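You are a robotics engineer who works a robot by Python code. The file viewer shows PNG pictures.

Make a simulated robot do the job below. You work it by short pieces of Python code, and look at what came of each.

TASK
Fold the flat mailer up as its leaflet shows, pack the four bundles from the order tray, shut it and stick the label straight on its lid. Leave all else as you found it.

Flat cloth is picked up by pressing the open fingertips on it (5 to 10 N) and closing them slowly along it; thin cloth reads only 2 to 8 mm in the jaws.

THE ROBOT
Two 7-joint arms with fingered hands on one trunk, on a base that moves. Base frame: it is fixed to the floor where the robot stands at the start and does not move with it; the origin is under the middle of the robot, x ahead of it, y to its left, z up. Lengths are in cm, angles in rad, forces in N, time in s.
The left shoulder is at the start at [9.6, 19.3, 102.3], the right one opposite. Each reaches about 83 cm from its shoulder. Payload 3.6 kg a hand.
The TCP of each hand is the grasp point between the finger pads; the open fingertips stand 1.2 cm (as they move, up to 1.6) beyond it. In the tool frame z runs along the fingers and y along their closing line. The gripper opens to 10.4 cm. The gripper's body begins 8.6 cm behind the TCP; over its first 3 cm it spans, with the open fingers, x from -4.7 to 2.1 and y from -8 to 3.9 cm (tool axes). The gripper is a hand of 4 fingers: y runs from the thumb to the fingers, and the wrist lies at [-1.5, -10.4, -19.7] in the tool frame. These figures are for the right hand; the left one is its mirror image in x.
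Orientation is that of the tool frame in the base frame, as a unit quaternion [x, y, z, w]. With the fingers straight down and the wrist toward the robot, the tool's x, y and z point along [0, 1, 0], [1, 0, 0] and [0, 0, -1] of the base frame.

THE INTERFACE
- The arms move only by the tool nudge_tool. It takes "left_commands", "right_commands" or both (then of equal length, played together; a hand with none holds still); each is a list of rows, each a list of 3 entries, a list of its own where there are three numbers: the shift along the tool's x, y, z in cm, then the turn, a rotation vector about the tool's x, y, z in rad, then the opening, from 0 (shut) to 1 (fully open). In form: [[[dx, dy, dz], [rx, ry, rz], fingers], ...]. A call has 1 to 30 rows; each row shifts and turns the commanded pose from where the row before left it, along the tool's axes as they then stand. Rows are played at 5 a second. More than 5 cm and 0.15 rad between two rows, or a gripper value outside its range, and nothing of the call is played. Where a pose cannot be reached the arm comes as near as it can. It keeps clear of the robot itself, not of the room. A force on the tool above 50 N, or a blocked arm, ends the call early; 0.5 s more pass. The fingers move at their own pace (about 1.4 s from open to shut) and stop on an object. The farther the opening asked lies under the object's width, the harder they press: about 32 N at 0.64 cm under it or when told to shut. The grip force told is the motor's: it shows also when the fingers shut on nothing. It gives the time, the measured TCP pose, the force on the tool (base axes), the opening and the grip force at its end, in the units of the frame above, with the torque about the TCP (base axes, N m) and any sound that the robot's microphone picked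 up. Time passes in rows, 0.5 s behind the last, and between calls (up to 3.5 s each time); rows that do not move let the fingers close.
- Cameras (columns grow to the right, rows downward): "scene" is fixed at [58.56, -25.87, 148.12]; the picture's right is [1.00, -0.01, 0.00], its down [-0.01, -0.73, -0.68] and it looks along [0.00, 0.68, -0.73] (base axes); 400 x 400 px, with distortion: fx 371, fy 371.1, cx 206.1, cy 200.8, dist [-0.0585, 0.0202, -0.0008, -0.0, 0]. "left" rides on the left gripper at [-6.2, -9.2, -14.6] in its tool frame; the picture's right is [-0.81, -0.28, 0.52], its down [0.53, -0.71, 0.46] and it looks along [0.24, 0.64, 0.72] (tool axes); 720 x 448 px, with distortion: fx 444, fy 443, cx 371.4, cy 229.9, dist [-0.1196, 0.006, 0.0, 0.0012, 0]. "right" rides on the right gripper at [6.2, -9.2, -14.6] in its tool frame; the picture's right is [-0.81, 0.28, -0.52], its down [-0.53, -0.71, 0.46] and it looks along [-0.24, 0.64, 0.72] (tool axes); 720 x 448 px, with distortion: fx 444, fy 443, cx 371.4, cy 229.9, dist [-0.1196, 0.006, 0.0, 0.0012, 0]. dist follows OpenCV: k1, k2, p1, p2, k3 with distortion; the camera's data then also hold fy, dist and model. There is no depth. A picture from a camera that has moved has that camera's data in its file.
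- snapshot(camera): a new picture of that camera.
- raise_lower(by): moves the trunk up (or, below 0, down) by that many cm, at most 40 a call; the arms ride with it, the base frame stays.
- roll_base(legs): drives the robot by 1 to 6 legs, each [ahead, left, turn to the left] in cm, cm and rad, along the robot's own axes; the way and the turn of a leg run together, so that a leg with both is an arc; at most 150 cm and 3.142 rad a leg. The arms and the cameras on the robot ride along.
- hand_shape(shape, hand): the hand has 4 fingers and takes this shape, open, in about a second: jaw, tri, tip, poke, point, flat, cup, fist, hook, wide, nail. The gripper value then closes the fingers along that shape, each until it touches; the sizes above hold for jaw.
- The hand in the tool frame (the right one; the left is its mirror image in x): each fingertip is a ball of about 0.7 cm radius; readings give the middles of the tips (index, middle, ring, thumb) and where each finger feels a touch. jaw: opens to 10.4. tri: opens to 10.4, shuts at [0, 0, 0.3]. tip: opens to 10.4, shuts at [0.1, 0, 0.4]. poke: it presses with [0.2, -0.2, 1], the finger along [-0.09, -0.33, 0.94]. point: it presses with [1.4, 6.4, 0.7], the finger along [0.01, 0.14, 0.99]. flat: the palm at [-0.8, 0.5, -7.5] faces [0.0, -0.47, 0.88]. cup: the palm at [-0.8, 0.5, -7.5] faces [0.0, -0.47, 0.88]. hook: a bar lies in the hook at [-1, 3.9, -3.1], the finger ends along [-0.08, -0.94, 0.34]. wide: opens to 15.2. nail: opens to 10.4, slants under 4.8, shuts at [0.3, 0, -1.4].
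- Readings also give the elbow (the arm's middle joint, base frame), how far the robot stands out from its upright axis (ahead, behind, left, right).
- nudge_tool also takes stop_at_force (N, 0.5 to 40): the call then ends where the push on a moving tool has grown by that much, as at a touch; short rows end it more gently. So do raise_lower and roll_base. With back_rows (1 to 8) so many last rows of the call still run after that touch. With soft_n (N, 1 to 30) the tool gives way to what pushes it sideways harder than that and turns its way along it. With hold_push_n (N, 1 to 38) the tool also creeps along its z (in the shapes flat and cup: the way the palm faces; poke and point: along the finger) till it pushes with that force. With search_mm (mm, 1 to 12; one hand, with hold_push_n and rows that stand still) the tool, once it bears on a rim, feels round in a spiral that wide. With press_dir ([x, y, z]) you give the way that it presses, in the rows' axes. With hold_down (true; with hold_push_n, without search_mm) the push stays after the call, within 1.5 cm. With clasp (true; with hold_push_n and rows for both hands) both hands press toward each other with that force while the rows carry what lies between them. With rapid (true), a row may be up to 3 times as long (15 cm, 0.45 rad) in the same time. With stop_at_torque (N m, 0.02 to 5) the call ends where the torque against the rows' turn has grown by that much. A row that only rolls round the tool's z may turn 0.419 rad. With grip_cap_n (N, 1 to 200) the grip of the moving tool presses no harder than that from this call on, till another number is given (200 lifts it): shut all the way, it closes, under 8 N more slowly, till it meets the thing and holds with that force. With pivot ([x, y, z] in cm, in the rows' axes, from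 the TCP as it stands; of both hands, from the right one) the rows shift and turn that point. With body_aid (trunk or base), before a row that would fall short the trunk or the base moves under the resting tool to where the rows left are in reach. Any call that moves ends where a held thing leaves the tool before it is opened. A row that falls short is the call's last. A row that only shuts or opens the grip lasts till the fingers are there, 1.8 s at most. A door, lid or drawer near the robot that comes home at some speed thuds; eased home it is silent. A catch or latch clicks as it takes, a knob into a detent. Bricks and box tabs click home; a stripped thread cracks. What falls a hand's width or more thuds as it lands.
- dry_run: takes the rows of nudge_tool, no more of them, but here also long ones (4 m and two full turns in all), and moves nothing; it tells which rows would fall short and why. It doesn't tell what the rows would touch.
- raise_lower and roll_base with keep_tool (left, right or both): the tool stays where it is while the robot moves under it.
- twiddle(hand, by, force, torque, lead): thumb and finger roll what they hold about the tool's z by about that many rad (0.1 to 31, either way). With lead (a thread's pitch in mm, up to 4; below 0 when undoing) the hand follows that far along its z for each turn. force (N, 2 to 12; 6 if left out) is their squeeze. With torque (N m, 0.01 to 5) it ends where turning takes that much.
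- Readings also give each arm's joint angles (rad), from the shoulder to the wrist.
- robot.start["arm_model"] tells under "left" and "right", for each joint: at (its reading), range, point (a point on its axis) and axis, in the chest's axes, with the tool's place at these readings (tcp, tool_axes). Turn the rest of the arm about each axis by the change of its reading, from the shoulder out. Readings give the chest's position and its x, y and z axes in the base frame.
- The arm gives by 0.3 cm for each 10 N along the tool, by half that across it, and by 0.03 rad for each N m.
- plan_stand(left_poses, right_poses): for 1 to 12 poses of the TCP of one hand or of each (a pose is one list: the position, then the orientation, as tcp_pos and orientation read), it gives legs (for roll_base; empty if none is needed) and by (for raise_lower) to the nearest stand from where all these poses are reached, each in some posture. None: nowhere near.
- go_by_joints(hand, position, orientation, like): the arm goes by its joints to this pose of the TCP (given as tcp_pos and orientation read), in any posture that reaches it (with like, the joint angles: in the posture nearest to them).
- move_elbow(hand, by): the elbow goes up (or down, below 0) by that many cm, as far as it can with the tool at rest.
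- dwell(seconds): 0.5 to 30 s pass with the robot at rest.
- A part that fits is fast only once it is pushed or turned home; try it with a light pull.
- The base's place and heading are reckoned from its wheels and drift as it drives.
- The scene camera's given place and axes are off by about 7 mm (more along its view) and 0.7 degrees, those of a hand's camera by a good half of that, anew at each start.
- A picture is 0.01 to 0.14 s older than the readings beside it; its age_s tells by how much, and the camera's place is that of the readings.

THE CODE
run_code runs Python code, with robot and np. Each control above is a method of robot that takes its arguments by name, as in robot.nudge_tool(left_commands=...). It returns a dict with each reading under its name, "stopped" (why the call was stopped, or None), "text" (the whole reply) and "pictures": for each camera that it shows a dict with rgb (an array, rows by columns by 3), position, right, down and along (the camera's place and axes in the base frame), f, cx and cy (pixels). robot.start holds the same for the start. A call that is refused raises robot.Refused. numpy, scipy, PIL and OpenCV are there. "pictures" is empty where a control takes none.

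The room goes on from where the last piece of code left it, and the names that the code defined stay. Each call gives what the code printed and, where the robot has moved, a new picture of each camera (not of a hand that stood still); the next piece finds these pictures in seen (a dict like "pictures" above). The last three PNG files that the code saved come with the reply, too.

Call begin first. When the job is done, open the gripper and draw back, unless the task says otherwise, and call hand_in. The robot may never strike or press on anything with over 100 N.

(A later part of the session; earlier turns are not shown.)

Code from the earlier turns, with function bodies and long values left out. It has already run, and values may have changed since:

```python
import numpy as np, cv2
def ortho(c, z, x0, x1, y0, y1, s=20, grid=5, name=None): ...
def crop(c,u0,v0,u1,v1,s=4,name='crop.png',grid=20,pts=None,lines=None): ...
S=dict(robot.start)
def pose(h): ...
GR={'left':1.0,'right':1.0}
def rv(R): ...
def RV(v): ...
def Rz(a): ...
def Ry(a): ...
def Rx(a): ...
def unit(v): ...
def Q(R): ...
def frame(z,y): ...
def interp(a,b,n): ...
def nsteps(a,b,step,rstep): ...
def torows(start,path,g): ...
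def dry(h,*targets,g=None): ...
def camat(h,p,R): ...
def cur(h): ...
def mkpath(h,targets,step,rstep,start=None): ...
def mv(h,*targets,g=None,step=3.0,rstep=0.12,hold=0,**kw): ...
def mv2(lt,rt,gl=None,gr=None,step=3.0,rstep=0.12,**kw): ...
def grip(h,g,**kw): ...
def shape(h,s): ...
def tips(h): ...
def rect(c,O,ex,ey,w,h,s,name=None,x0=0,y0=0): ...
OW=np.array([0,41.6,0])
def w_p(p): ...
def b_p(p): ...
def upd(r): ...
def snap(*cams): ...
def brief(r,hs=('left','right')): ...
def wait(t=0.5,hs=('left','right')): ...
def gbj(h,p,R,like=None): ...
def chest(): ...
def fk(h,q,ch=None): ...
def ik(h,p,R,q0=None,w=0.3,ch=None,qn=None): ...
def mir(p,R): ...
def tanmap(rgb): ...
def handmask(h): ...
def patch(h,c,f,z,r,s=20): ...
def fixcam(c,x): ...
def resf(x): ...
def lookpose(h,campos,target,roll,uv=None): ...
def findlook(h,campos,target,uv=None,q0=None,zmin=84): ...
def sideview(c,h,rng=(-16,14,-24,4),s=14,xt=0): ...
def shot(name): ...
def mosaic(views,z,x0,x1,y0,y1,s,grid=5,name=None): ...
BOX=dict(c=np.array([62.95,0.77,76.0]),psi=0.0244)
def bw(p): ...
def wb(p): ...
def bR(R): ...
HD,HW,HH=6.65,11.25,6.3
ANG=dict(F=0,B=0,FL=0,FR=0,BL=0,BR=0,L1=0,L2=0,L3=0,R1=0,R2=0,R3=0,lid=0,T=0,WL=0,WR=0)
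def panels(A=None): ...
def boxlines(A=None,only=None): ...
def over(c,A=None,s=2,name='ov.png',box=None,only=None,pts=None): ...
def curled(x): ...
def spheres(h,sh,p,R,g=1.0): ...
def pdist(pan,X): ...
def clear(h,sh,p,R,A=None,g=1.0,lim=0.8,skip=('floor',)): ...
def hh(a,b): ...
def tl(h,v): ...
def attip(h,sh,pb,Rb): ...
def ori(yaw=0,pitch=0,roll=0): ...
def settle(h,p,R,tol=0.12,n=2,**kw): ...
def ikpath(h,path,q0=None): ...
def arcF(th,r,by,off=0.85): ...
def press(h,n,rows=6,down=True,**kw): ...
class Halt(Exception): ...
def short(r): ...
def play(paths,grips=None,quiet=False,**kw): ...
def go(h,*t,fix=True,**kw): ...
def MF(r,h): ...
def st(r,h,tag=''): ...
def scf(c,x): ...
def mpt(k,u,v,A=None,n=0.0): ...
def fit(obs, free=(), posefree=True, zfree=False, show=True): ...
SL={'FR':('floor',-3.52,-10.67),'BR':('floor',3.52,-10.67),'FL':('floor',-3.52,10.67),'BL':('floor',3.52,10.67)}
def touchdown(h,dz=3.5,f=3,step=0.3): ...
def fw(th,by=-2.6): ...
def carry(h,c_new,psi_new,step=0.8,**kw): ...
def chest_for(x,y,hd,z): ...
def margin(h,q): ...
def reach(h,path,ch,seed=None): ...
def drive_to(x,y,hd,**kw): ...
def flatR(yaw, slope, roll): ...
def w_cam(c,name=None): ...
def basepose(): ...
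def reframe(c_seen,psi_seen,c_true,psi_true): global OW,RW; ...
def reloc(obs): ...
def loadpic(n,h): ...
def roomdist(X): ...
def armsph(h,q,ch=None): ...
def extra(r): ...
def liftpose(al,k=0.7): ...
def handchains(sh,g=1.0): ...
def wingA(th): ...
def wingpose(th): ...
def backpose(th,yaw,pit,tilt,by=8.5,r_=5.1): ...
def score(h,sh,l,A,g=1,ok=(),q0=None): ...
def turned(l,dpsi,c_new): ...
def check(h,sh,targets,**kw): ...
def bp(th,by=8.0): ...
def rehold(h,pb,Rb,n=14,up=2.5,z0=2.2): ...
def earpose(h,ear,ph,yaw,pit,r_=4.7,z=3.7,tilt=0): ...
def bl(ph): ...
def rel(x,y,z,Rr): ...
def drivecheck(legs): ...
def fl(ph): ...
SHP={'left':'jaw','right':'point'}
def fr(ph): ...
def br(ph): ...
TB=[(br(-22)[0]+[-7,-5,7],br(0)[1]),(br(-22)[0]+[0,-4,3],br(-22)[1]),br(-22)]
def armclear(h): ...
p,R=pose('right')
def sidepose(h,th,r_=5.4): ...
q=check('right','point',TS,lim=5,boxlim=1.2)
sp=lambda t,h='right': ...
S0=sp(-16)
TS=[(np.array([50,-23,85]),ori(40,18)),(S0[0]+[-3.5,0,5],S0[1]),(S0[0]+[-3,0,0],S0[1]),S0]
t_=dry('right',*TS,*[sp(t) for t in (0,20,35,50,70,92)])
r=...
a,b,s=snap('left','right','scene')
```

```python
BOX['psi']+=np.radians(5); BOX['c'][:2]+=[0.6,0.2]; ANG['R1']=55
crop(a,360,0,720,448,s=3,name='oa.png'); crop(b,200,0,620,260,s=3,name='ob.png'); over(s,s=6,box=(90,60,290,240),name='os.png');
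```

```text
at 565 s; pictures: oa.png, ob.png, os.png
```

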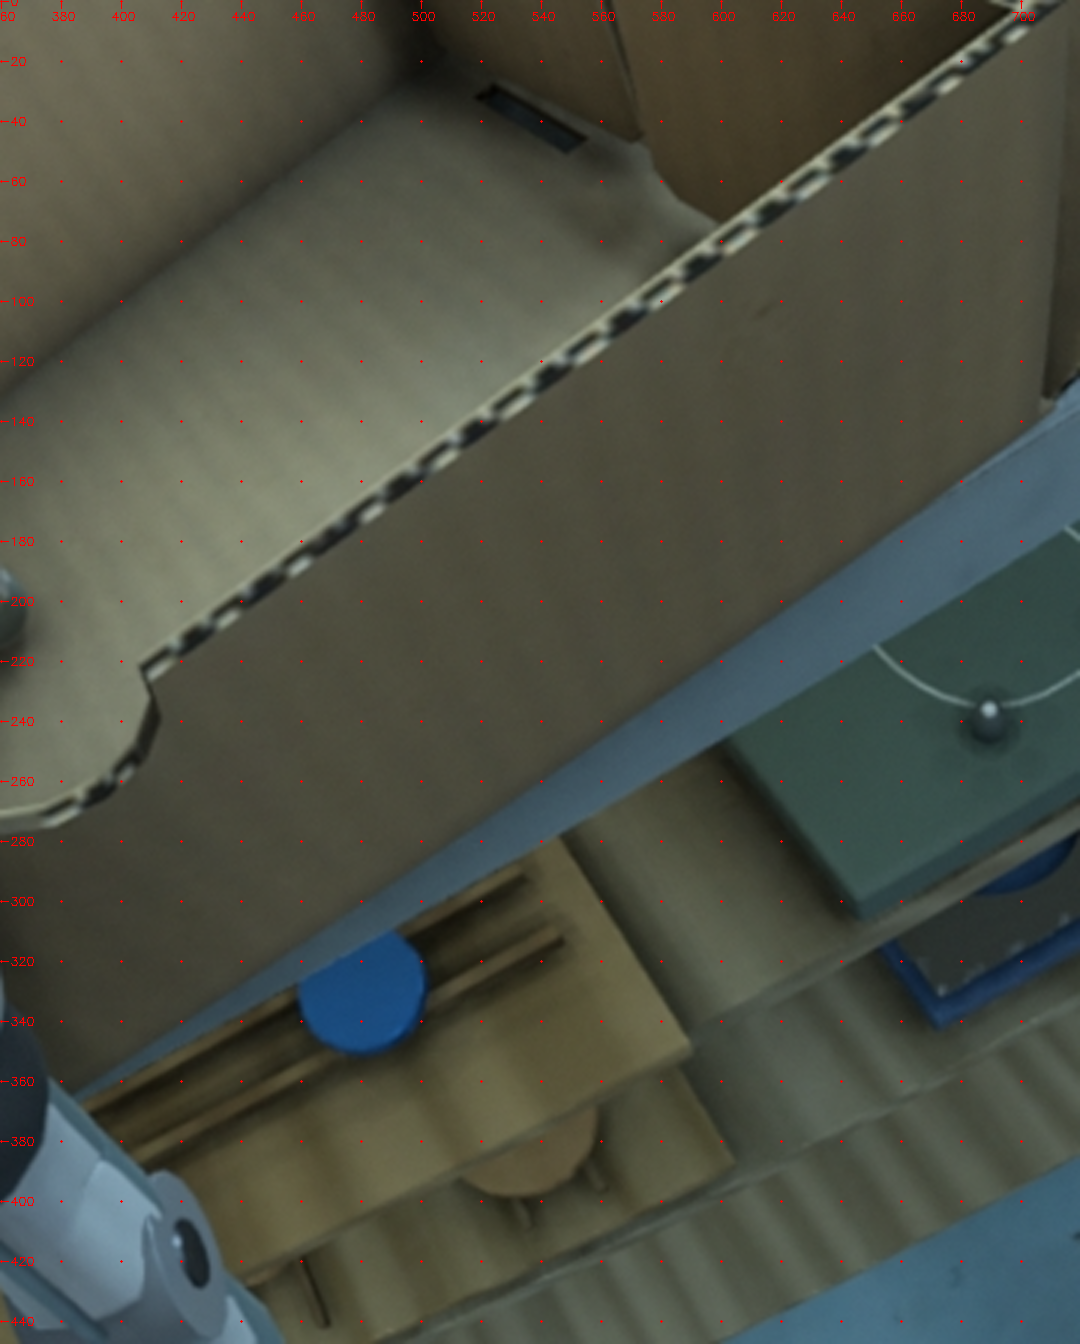

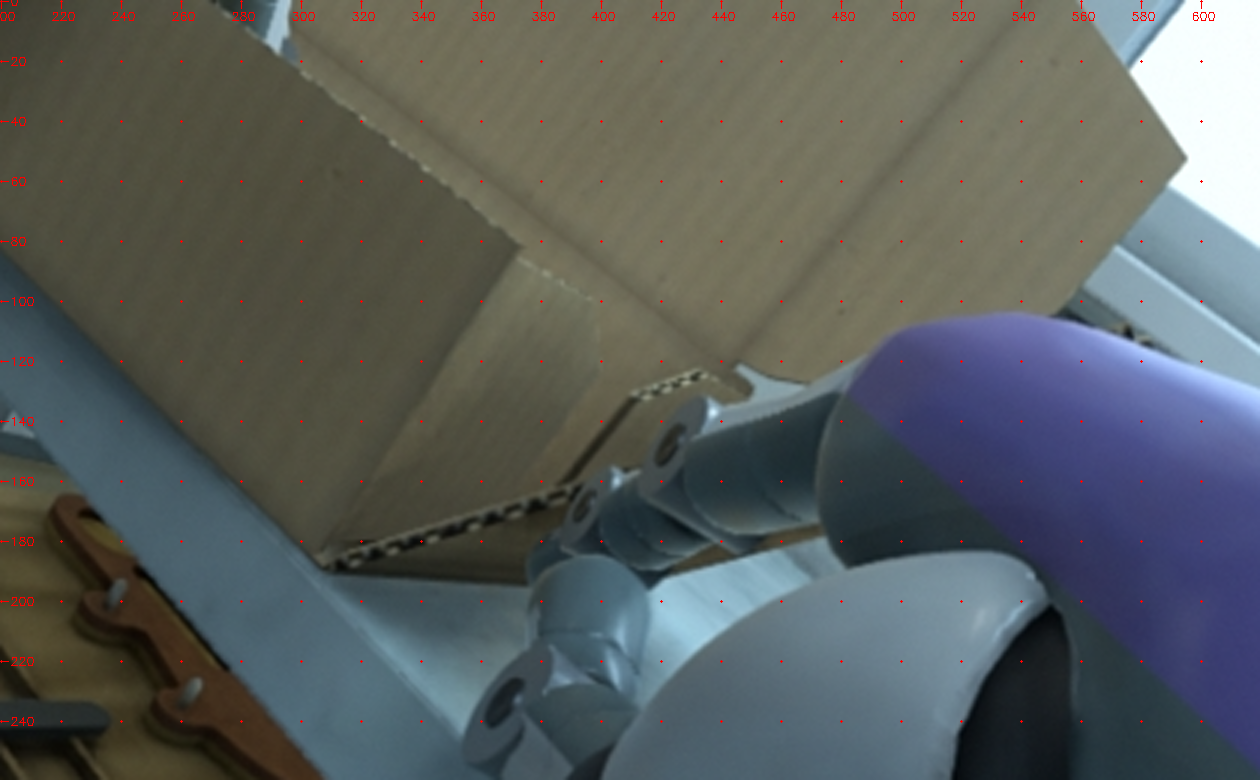

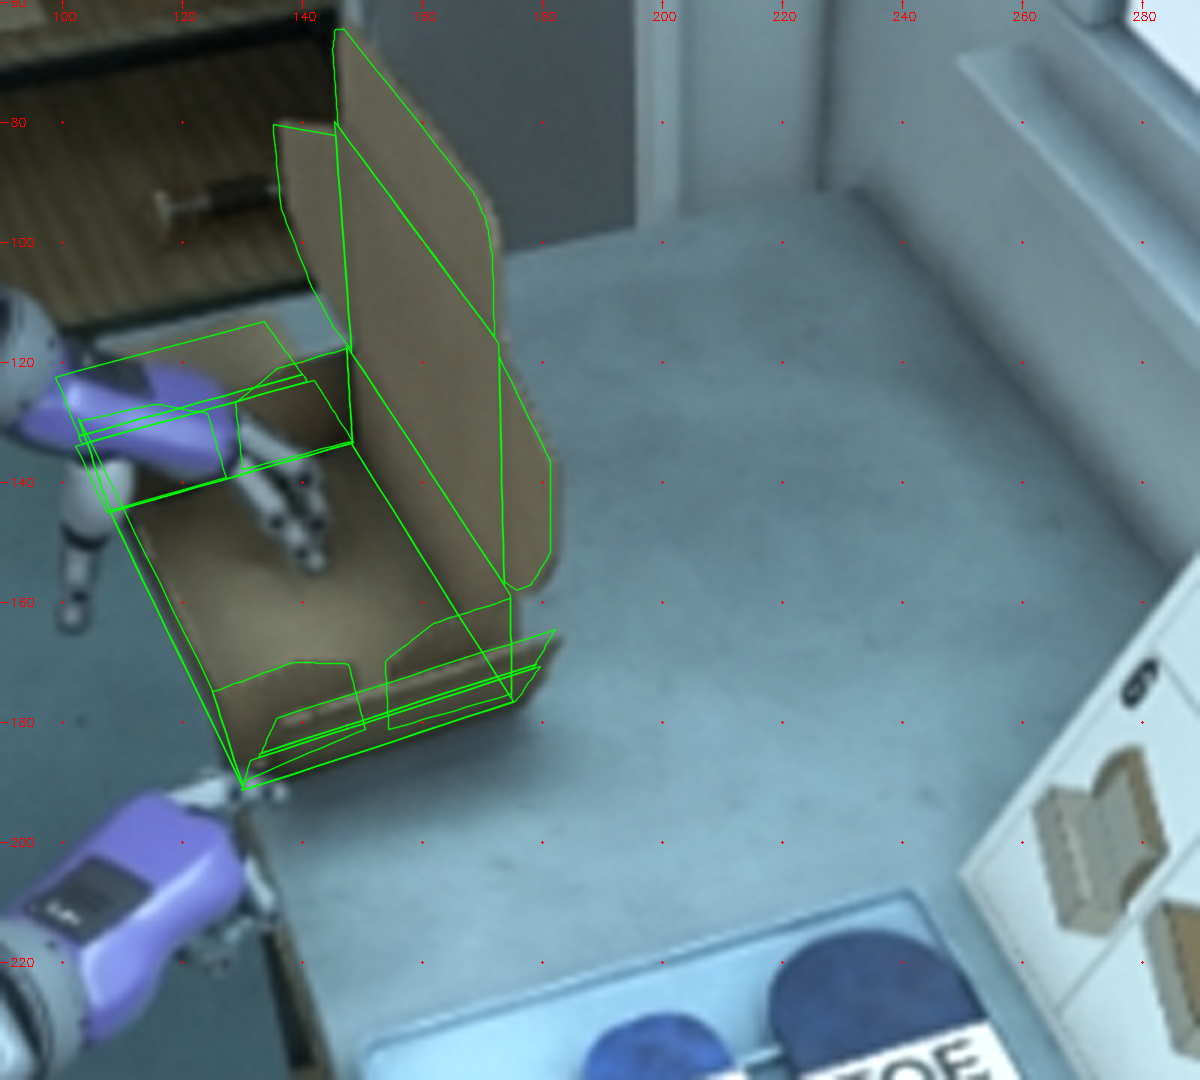

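```python
fit([(a,SL['BR']+(.15,),(536.5,39)),(a,('floor',-HD,-11.1,-.15),(708,135)),(a,('F',6.3,-1),(407,222)),(b,('floor',-HD,-11.25),(306,187)),(b,('F',6.3,-11),(374,81)),(b,('B',6.3,-10.2,.15),(445,121)),(b,('R1',0,-6.78),('R1',6.4,-6.78),(390,163)),(s,('R3',5.95,6.1),(183.7,166)),(s,('R3',5.95,-6.1),(137,180))],free=['F','B','R1'])
print(wb(tips('right')[0]))
def sp2(th,h='right',r_=5.0):
    k='R1' if h=='right' else 'L1'; sg=1 if h=='right' else -1
    o,U,V,N,_=panels({k:th})[k]; v=np.interp(th,[45,70],[-4.6,-3.0])
    return attip(h,'point',o+r_*U+v*V-N*0.9,ori(sg*np.interp(th,[45,75],[38,55]),np.interp(th,[45,90],[28,18])))
for tt in ([50,58,66,74],[82,88,93]):
    r=mv('right',*[sp2(t) for t in tt],step=0.5,rstep=0.05,hold=2,quiet=True,stop_at_force=6); st(r,'right',tt[-1]); print(armclear('right'),S['right_joint angles'])
    if r['stopped']: break
a,b,s=snap('left','right','scene'); over(s,{'R1':90},s=6,box=(90,60,290,240),name='os.png');
```

```text
fit c [56.82  0.46 76.05] psi 6.43 deg {'F': np.float64(86.7), 'B': np.float64(87.5), 'R1': np.float64(54.7)} res [ 0.3 -0.7 -0.5  4.7 -0.9  1.7  4.8  2.1  3.8  0.8 -0.7  1.1 -0.5 -1.6 -0.4 -1.6  0.3]
[ -6.13 -14.59   2.81]
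74 tip [ -3.1  -13.74   4.49] F [-0.36 -1.68 -1.02] touch [[1.81, 6.78, -0.33], None, None, None] | None []
{'tray': 7.2} [0.623, 1.1, -0.391, 1.895, -1.286, 0.709, 2.114]
93 tip [ -3.01 -12.2    4.8 ] F [ 0.39 -3.64  0.16] touch [[1.77, 6.87, 0.59], None, None, None] | None []
{} [0.705, 1.115, -0.466, 1.963, -1.436, 0.71, 2.3]
at 572 s; pictures: scene, right, os.png
```

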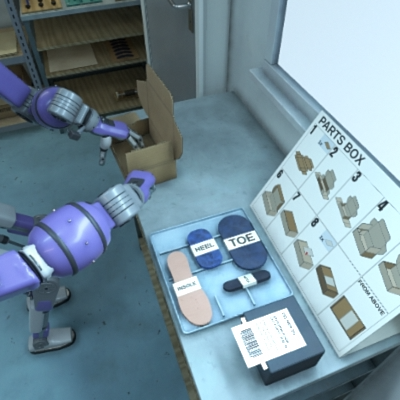

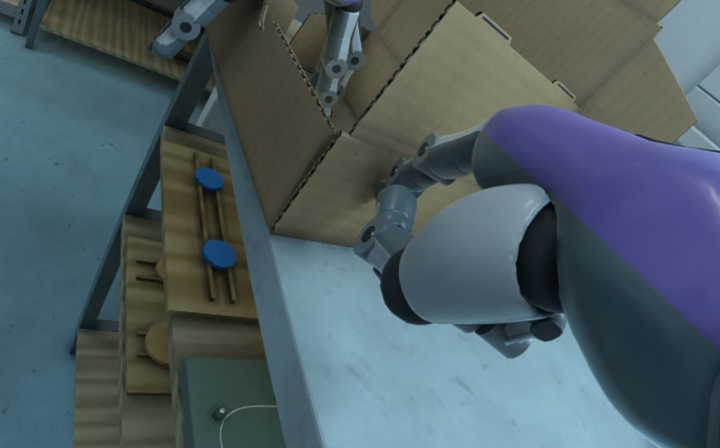

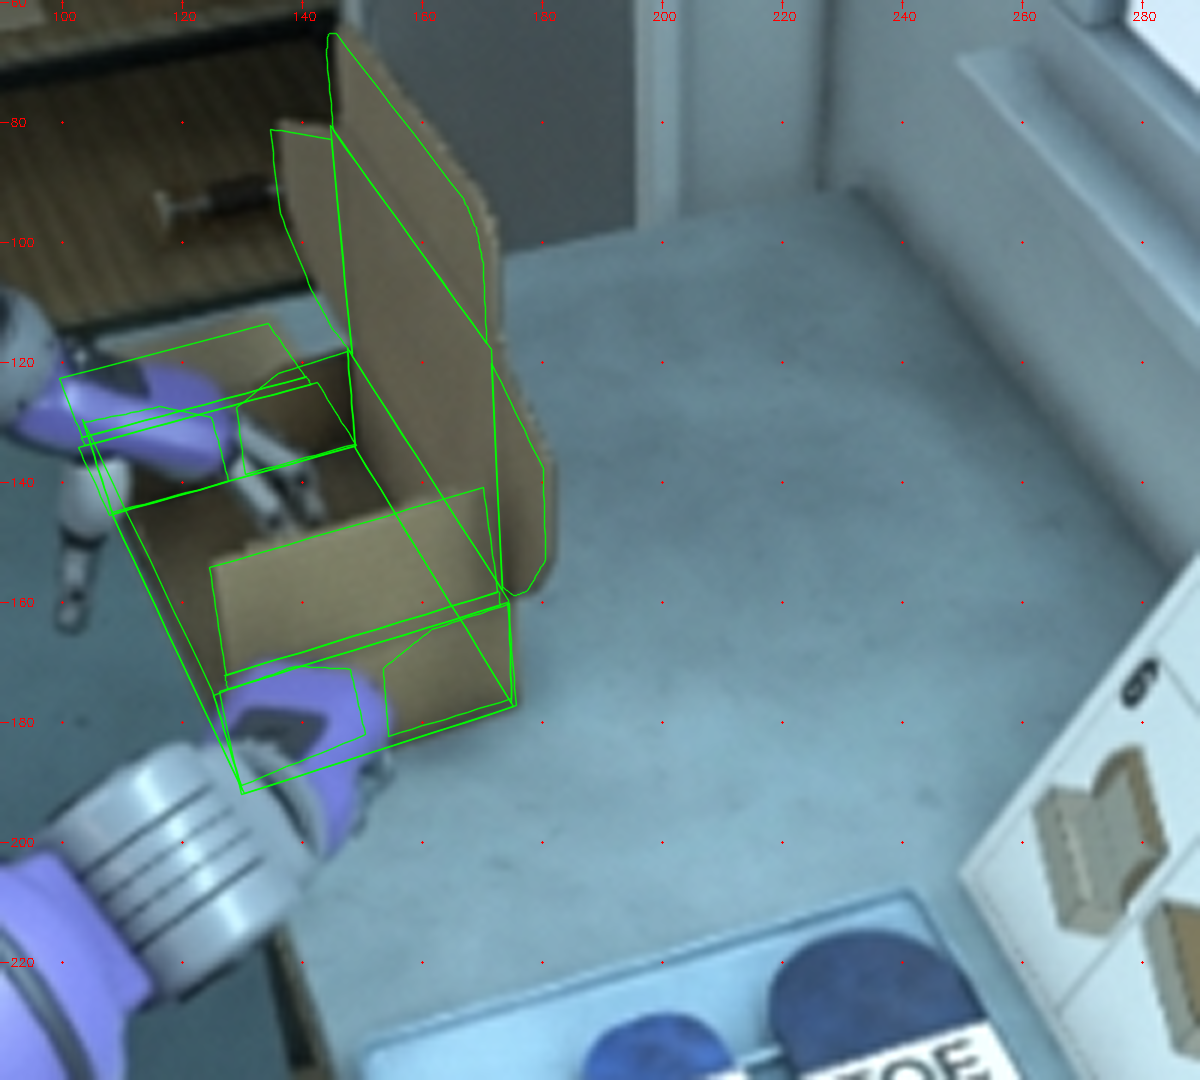

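```python
import inspect
print(ANG,BOX,SHP,GR)
a,b,s=snap('left','right','scene')
A=dict(ANG);A['R1']=90
over(s,A,s=6,box=(90,60,290,240),name='s.png');over(a,A,s=1.6,name='a.png');over(b,A,s=1.6,name='b.png')
```

```text
{'F': np.float64(86.67213595741173), 'B': np.float64(87.49365608562279), 'FL': np.float64(95.84414254022691), 'FR': np.float64(93.01725746702063), 'BL': np.float64(92.8235181452869), 'BR': np.float64(88.59341511843392), 'L1': np.float64(-0.07135908543856956), 'L2': 0, 'L3': 0, 'R1': np.float64(54.71996722048383), 'R2': 0, 'R3': 0, 'lid': np.float64(0.8105891183861247), 'T': 0, 'WL': np.float64(16.615520537192385), 'WR': 0} {'c': array([56.82,  0.46, 76.05]), 'psi': np.float64(0.11226962293786595)} {'left': 'jaw', 'right': 'point'} {'left': 1.0, 'right': 1.0}
at 572 s; pictures: s.png, a.png, b.png
```

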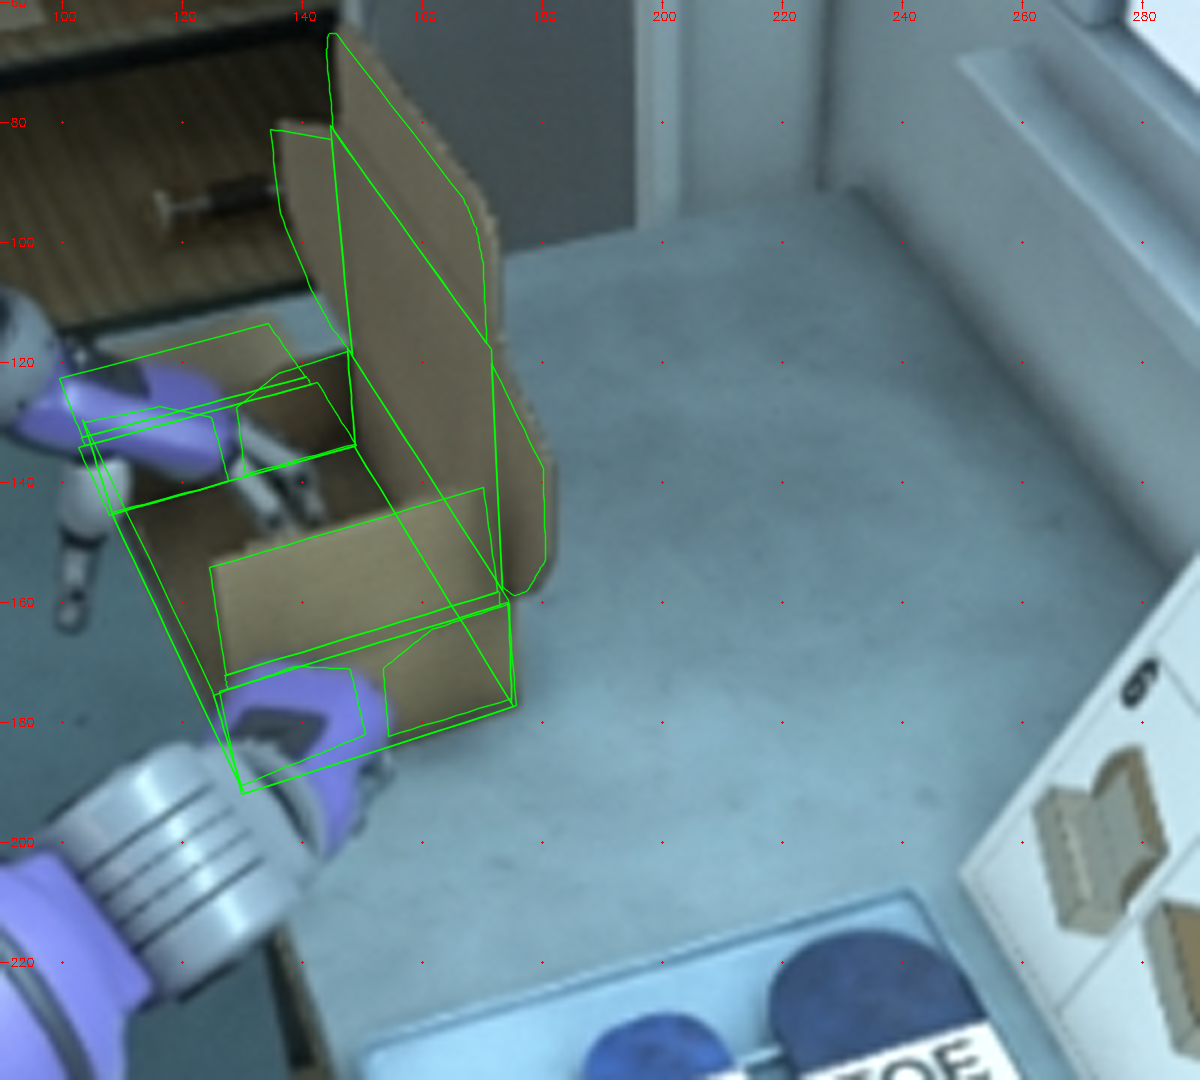

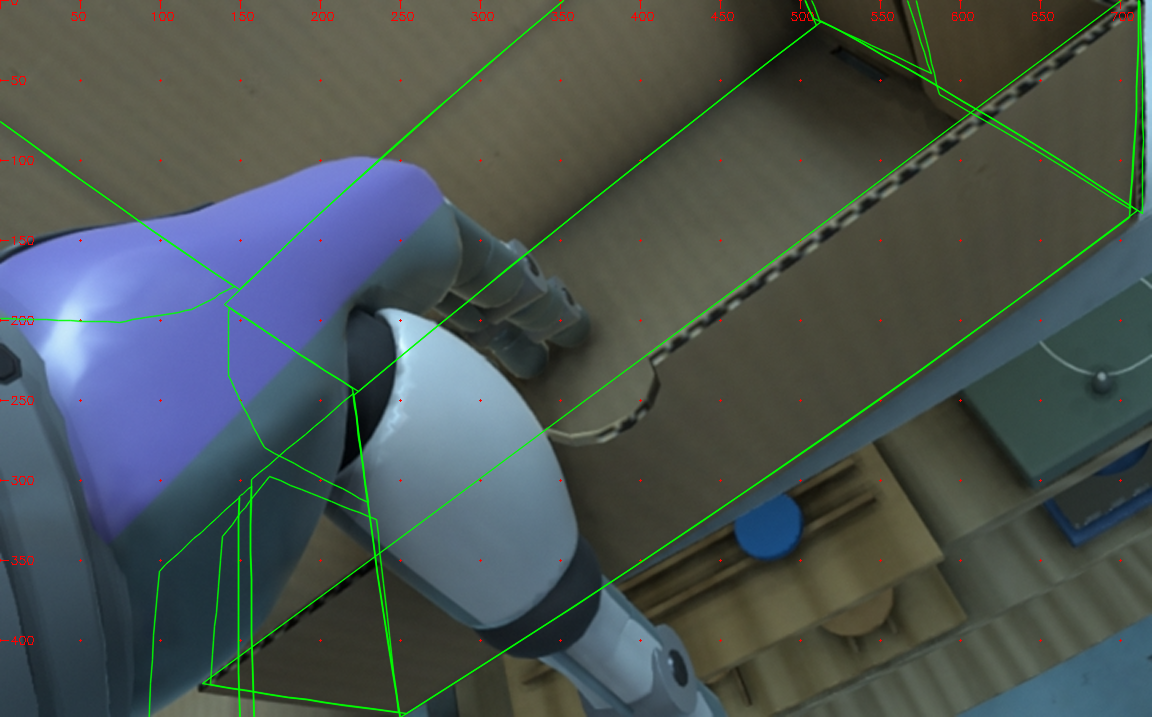

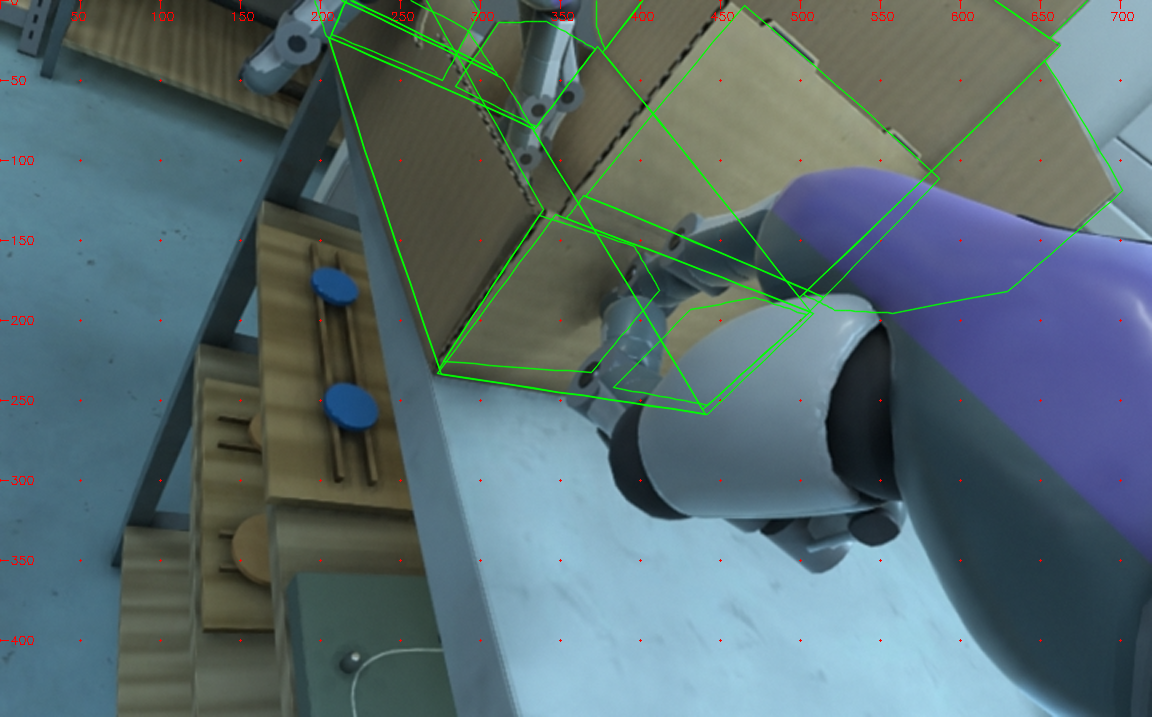

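```python
print(wb(tips('right')), wb(pose('right')[0]))
path=[sp2(t) for t in (85,75,65,55,47)]
dry('right',*path)
go('right',*path,step=1.2,stop_at_force=8)
a,b,s=snap('left','right','scene')
A=dict(ANG);A['R1']=57
over(s,A,s=6,box=(90,60,290,240),name='s.png');over(b,A,s=1.6,name='b.png')
```

```text
[[ -3.01 -12.2    4.8 ]
 [ -5.98 -20.21   8.13]
 [ -4.97 -21.51   8.48]
 [ -5.67 -15.05   6.27]] [ -5.35 -17.73   2.86]
  right at [ 51.   -20.31  76.03] err [-0.09  0.04  0.02] F=[-0.48 -0.47  0.4 ] q=[ 0.23  1.15 -0.24  2.02 -1.24  0.29  2.08]
at 576 s; pictures: scene, right, s.png, b.png
```

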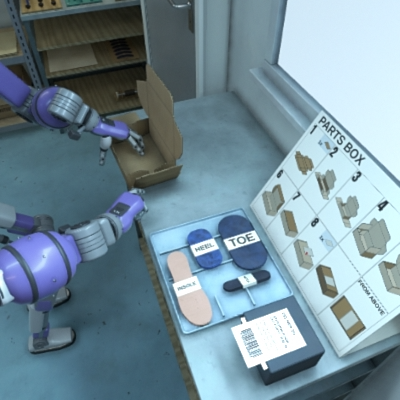

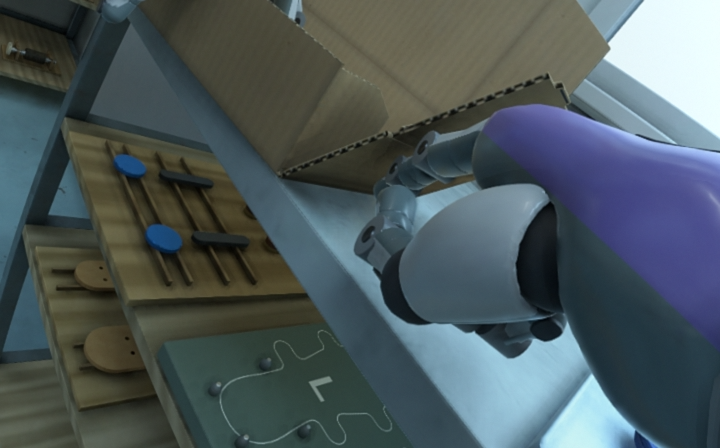

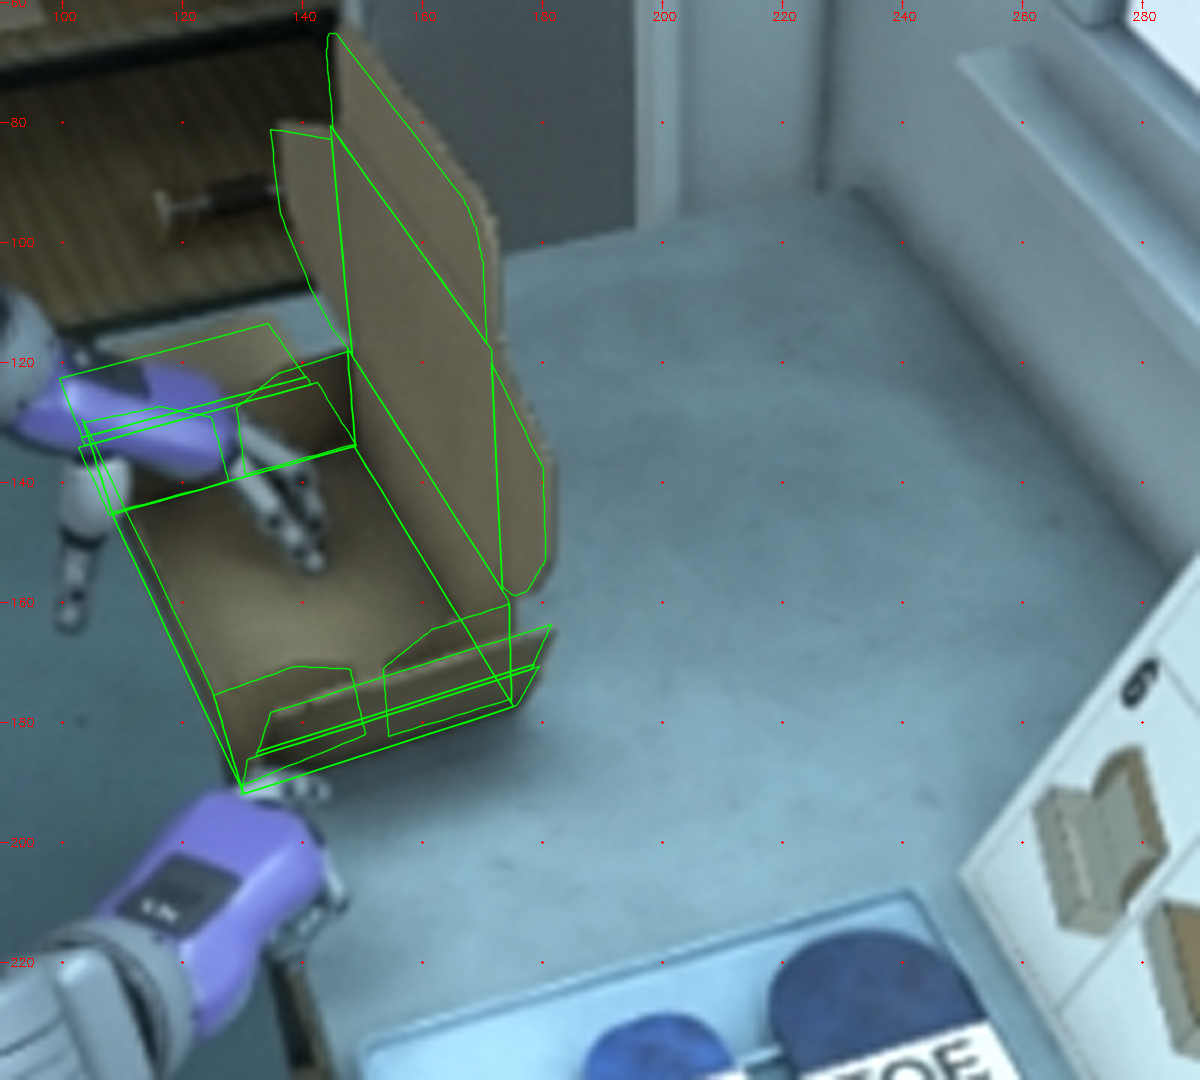

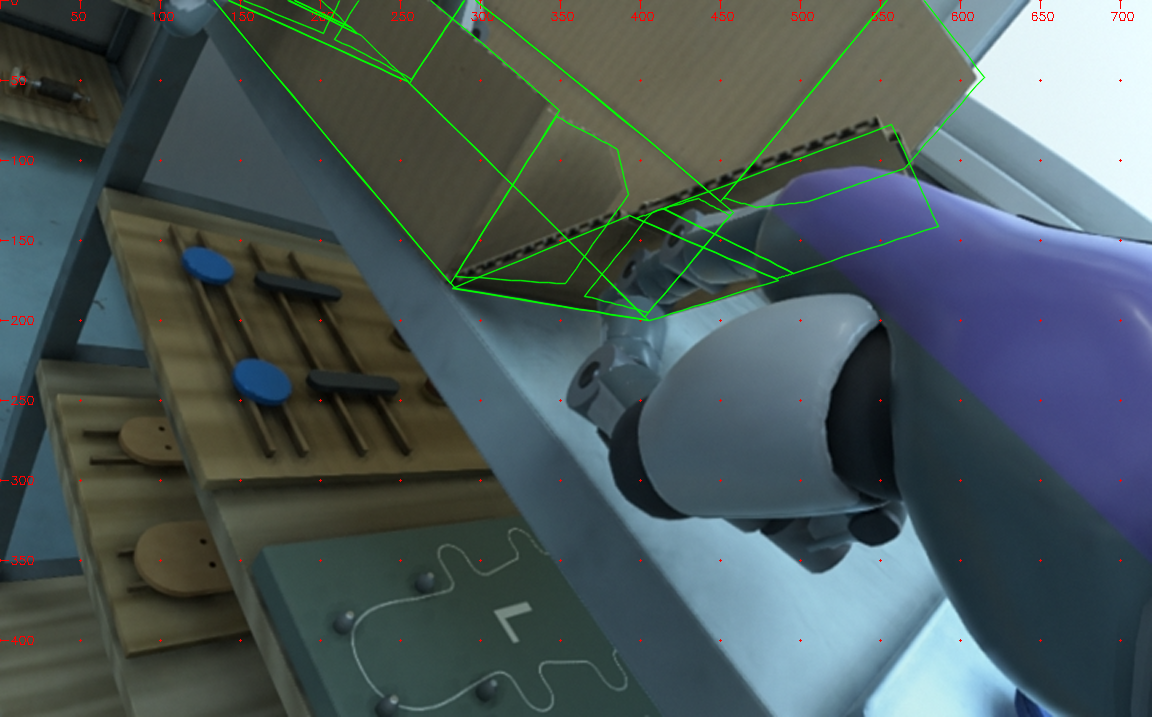

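```python
ANG['R1']=58
p,R=pose('right')
T=[(p+[-4,-4,0.5],R),(p+[-6,-8,6],R),(np.array([46,-27,92.]),ori(20,20))]
check('right','point',T,A=dict(ANG),lim=1.2)
dry('right',*T)
print(S['right_joint angles'],S['left_joint angles'])
```

```text
check right n=11 reach err 3.33 margin 0.04 qend [ 0.28  0.54  0.72  2.47 -1.95  1.42  2.96] {}
Traceback (most recent call last):
  File "code98", line 4, in <module>
    check('right','point',T,A=dict(ANG),lim=1.2)
    ~~~~~^^^^^^^^^^^^^^^^^^^^^^^^^^^^^^^^^^^^^^^
  File "code69", line 8, in check
    if float(t.split('reach err ')[1].split()[0])>0.6: raise Halt('out of reach')
                                                       ^^^^^^^^^^^^^^^^^^^^^^^^^^
Halt: out of reach
at 576 s; pictures: none, as the robot has not moved
```

```python
p,R=pose('right')
T=[(p+[-3,-4,0.5],R),(p+[-3,-9,4],R),(np.array([52,-32,88.]),R),(np.array([56,-32,97.]),R)]
try: check('right','point',T,A=dict(ANG),lim=1.2)
except Halt as ex: print(ex)
dry('right',*T)
for yaw,pit in ((0,0),(20,10),(40,10),(60,10),(90,20)):
    for q0 in ([1.2,1.0,-0.9,1.8,1.9,-0.8,-1.2],[0.3,1.0,0,2,-1.3,0.5,2.1]):
        q,ep,er=ik('right',np.array([56,-30,98.]),ori(yaw,pit),np.array(q0)); print(yaw,pit,q.round(2),round(ep,2),round(er,3))
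print([j['range'] for j in robot.start['arm_model']['right']['joints']] if 'joints' in robot.start['arm_model']['right'] else robot.start['arm_model']['right'])
```

```text
check right n=14 reach err 0.00 margin 0.48 qend [-0.12  1.39  0.71  1.89 -0.9   0.78  2.22] {'tray:ring': (0.8, 3)}
0 0 [ 1.44  1.38 -0.63  2.19  1.2  -1.38  0.74] 0.01 0.0
0 0 [ 0.35  2.53 -0.3   2.11 -0.48  0.11  2.96] 1.92 0.116
20 10 [ 1.39  1.62 -0.74  2.18  1.43 -0.84  0.31] 0.01 0.0
20 10 [ 0.45  2.34 -0.3   2.18 -0.72  0.06  2.82] 0.01 0.0
40 10 [ 1.38  1.56 -0.72  1.99  1.87 -0.89 -0.34] 0.0 0.0
40 10 [ 0.48  1.59  0.16  1.99 -1.25  0.86  2.79] 0.0 0.0
60 10 [ 1.45  1.42 -0.71  1.78  2.08 -1.17 -0.79] 0.0 0.0
60 10 [ 1.09  1.24 -0.19  1.78 -1.25  1.36  2.44] 0.01 0.0
90 20 [ 1.54  1.16 -0.72  1.37  2.28 -1.65 -1.31] 0.01 0.0
90 20 [ 1.34  0.98 -0.27  1.37 -1.09  1.83  1.95] 0.01 0.0
{'at': [2.37365, 0.11327, -1.18857, 1.92754, 1.19119, -2.00992, 1.63433], 'range': [[-1.15192, 2.96706], [-0.40143, 2.56563], [-2.56563, 2.56563], [0.03491, 2.51327], [-2.86234, 2.86234], [-2.00713, 2.00713], [-3.00197, 3.00197]], 'point': [[2.0, -12.46, 0.0], [2.0, -19.26, 0.0], [8.46, -20.32, 6.69], [22.96, -20.1, 23.28], [20.74, -11.14, 26.16], [12.43, 6.55, 27.41], [17.71, 6.55, 25.87]], 'axis': [[0.0, -1.0, 0.0], [0.7193, 0.0, -0.6947], [0.6902, -0.113, 0.7147], [-0.6967, -0.3707, 0.6142], [-0.4242, 0.9033, 0.0639], [0.2792, 0.0633, 0.9581], [0.9601, 0.0, -0.2798]], 'slides': [False, False, False, False, False, False, False], 'tcp': [32.6, 8.05, 17.86], 'tool_axes': [[0.0001, 1.0, 0.0001], [0.8012, -0.0001, 0.5984], [0.5984, 0.0, -0.8012]]}
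at 576 s; pictures: scene
```

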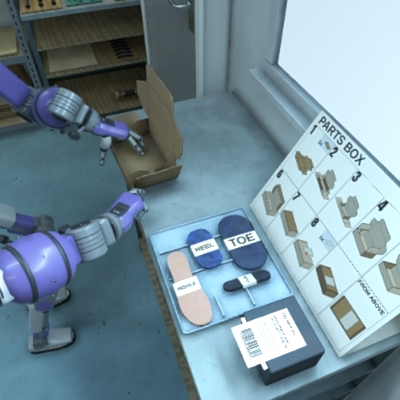

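```python
p,R=pose('right')
T=[(p+[-3,-3,1.],R),(p+[-4,-7,6],R),(np.array([52,-32,91.]),R),(np.array([57,-34,104.]),R)]
q=check('right','point',T,A=dict(ANG),lim=1.2)
go('right',*T,stop_at_force=8)
q0=np.array(S['right_joint angles'])
q1,ep,er=ik('right',np.array([57,-34,104.]),ori(30,20),np.array([1.2,1.0,-0.9,1.8,1.9,-0.8,-1.2])); print(q0,q1.round(2),ep,er)
for t in np.linspace(0,1,7):
    o=fk('right',q0+(q1-q0)*t); print(np.round(o[0],1))
```

```text
check right n=16 reach err 0.00 margin 0.41 qend [-0.12  1.47  0.89  1.79 -0.85  0.93  2.31] {}
  right at [ 57.13 -34.08 103.85] err [ 0.13 -0.08 -0.15] F=[0.52 0.56 0.3 ] q=[-0.18  1.47  0.94  1.79 -0.83  0.92  2.29]
[-0.18  1.47  0.94  1.79 -0.83  0.92  2.29] [ 1.4   1.74 -0.71  1.98  2.03 -0.7  -0.36] 0.004515301442637032 0.0002024174206064337
[ 57.  -34.1 103.9]
[ 60.5 -29.2 112.2]
[ 63.9 -29.6 118.3]
[ 66.8 -32.9 119.3]
[ 67.3 -36.2 115.2]
[ 63.9 -36.9 108.8]
[ 57. -34. 104.]
at 592 s; pictures: scene, right
```

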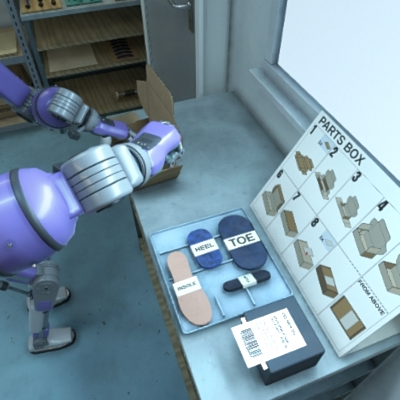

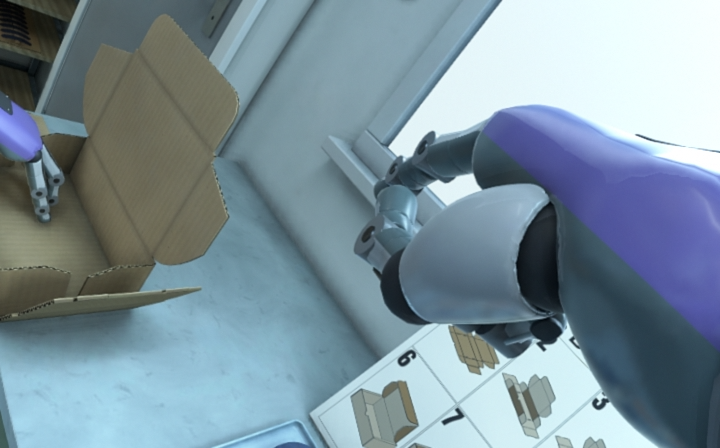

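```python
gbj('right',np.array([57,-34,104.]),ori(30,20),like=list(q1))
shape('right','jaw')
print(S['right_joint angles'])
# left wall's front edge vs table edge
for r_ in (3,4.7,6,10,13):
    o,U,V,N,poly=panels({'L1':0})['L1']
    print(r_, bw(o+r_*U-6.5*V).round(2), 'edge',round(51.4-0.0244*bw(o+r_*U-6.5*V)[1],2))
print(o,U,V,N,poly)
for t in (0,16,35,50): print(t,sp(t,'left')[0].round(2))
print(basepose())
```

```text
t=596.1 stop=None
  right p=[ 57.05 -34.   104.  ] F=[-0.32 -0.31 -0.5 ] T=[ 0.05 -0.02 -0.02] w=0.00 gf=0.0
  ! left_touch: [-, [0.92, 6.18, 1.26], -, -]
  ! stops so far: 1
[-1.18, 1.452, 1.89, 1.986, 1.92, -0.754, -0.311]
right jaw None [[0.53, 5.85, 0.31], [-1.11, 5.53, 0.38], [-2.72, 5.4, 0.16], [0.06, -5.6, 0.22]]
[-1.18, 1.454, 1.89, 1.983, 1.92, -0.756, -0.311]
3 [48.76 13.9  76.05] edge 51.06
4.7 [48.57 15.58 76.05] edge 51.02
6 [48.42 16.88 76.05] edge 50.99
10 [47.98 20.85 76.05] edge 50.89
13 [47.64 23.83 76.05] edge 50.82
[ 0.   11.25  0.  ] [0. 1. 0.] [1. 0. 0.] [0. 0. 1.] [[ 0.   -6.78]
 [ 6.4  -6.78]
 [ 6.4   6.78]
 [ 0.    6.78]]
0 [44.39 17.51 70.73]
16 [44.49 17.99 72.2 ]
35 [46.07 18.75 74.27]
50 [46.5  19.01 75.87]
(np.float64(8.385937302582374), np.float64(1.3002815323764167), np.float64(0.08056503444799563))
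at 597 s; pictures: scene, right
```

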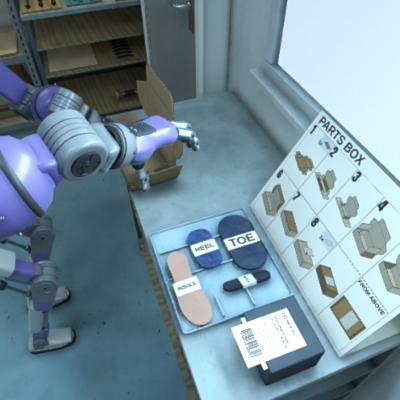

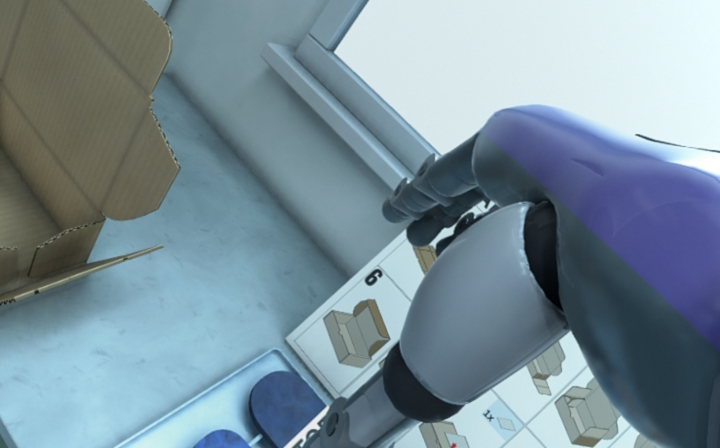

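```python
p,R=pose('left')
TL=[(p+[0,0,9],R),(p+[-1,3,14],R),(np.array([50,22,95.]),ori(-12,25))]
qL=check('left','jaw',TL,A=dict(ANG),lim=0.8)
dry('left',*TL)
H0=(bw([-4.8,-1.5,17]),bR(ori(0,0)));H1=(bw([-4.8,-1.5,2.4]),bR(ori(0,0)))
TR=[(np.array([55,-22,100.]),ori(20,10)),H0,H1]
dry('right',*TR)
qR=check('right','jaw',TR,A=dict(ANG),lim=0.8)
```

```text
check left n=14 reach err 8.21 margin 0.04 qend [ 0.63  0.36  0.33  2.47  0.74 -1.56 -0.01] {}
Traceback (most recent call last):
  File "code102", line 3, in <module>
    qL=check('left','jaw',TL,A=dict(ANG),lim=0.8)
  File "code69", line 8, in check
    if float(t.split('reach err ')[1].split()[0])>0.6: raise Halt('out of reach')
                                                       ^^^^^^^^^^^^^^^^^^^^^^^^^^
Halt: out of reach
at 597 s; pictures: none, as the robot has not moved
```

```python
print(drivecheck([[-9,0,0]]))
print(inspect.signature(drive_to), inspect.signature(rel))
print({k:v for k,v in S.items() if 'stand' in k or 'chest' in k or 'base' in k})
import builtins
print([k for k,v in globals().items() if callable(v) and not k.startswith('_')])
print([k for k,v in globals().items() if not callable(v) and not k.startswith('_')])
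```

```text
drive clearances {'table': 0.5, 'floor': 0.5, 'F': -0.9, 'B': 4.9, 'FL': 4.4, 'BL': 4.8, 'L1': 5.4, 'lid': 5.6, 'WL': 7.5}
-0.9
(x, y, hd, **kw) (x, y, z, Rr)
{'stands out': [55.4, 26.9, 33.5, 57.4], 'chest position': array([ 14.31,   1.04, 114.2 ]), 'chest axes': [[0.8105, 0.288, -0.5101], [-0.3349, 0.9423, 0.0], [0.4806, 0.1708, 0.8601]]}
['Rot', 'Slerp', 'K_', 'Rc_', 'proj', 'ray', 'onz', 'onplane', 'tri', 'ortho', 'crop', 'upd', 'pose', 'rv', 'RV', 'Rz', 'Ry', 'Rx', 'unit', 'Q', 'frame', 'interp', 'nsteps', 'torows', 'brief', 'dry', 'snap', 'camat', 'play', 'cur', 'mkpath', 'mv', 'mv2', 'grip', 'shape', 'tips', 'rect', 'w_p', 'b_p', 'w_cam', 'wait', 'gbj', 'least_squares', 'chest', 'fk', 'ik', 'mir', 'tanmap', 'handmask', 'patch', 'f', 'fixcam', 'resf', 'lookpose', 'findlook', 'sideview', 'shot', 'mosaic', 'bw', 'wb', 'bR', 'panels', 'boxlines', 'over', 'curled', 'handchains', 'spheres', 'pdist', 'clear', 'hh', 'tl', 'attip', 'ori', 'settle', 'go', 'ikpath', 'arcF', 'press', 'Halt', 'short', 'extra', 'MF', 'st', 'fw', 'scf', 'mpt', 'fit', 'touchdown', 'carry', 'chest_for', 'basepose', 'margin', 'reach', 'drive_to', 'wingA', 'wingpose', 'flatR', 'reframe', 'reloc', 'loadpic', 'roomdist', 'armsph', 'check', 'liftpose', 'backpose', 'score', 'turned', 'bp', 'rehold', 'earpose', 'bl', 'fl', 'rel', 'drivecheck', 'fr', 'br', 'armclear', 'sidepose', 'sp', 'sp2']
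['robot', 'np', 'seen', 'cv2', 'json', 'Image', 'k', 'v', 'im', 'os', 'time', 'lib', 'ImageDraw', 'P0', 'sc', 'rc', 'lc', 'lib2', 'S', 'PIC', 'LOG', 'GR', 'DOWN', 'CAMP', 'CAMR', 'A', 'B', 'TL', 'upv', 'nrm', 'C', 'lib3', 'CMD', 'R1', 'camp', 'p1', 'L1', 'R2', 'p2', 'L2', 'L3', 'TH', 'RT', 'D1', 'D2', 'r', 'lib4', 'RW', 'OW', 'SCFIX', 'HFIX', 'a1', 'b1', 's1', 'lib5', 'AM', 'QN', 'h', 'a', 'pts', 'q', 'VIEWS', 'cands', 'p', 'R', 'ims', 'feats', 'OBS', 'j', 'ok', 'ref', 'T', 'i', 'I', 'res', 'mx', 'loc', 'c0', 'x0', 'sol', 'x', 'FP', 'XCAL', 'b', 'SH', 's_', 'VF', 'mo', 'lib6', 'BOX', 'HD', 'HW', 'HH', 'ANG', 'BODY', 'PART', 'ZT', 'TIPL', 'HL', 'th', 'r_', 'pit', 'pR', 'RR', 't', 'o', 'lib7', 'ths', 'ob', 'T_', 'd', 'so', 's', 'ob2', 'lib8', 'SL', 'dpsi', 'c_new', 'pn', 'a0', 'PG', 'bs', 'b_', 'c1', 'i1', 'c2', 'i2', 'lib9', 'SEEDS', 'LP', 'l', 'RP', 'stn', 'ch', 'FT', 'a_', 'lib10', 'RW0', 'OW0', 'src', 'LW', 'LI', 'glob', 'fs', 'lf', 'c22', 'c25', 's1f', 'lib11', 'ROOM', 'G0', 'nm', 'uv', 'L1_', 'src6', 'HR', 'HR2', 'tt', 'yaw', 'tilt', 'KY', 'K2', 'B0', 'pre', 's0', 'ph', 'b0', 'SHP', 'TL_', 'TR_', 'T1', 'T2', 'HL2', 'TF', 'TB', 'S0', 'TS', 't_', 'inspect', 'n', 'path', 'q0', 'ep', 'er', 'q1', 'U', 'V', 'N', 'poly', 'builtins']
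at 597 s; pictures: none, as the robot has not moved
```

```python
print(OW)
p,R=pose('left')
go('left',(p+[0,0,2.5],R),step=1.0)
r=upd(robot.roll_base(legs=[[-9,0,0]],keep_tool='left')); brief(r,('left','right')); print(basepose())
p,R=pose('left')
TL=[(p+[0,0,6.5],R),(p+[-1,3,11],R),(np.array([50,22,93.]),ori(-12,25))]
qL=check('left','jaw',TL,A=dict(ANG),lim=0.8)
dry('left',*TL)
H0=(bw([-4.8,-1.5,17]),bR(ori(0,0)));H1=(bw([-4.8,-1.5,2.4]),bR(ori(0,0)))
TR=[(np.array([52,-22,100.]),ori(20,10)),H0,H1]
dry('right',*TR)
qR=check('right','jaw',TR,A=dict(ANG),lim=0.8)
```

```text
[ 0.  41.6  0. ]
  left at [51.37  2.54 79.86] err [-0.15 -0.03  0.02] F=[ 0.59 -0.74 -0.3 ] q=[ 0.96  0.28 -0.93  2.21 -0.07 -1.85  0.96]
t=602.2 stop=None
  left p=[51.35  2.55 79.85] F=[-0.33 -0.94  0.5 ] T=[-0.01  0.03  0.01] w=10.42 gf=0.1
  right p=[ 47.89 -34.08 103.93] F=[ 0.24 -0.51  0.1 ] T=[0.01 0.03 0.  ] w=9.72 gf=0.0
  ! stops so far: 1
(np.float64(-0.8944521326205951), np.float64(0.8683418016579765), np.float64(0.25245237298724277))
check left n=13 reach err 0.00 margin 0.04 qend [ 0.77  1.01 -0.26  2.4   0.52 -1.1   0.7 ] {}
check right n=21 reach err 4.24 margin 0.04 qend [-1.11  2.53  1.22  1.97  0.64 -1.08  1.58] {}
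Traceback (most recent call last):
  File "code104", line 12, in <module>
    qR=check('right','jaw',TR,A=dict(ANG),lim=0.8)
  File "code69", line 8, in check
    if float(t.split('reach err ')[1].split()[0])>0.6: raise Halt('out of reach')
                                                       ^^^^^^^^^^^^^^^^^^^^^^^^^^
Halt: out of reach
at 603 s; pictures: scene, right, left
```

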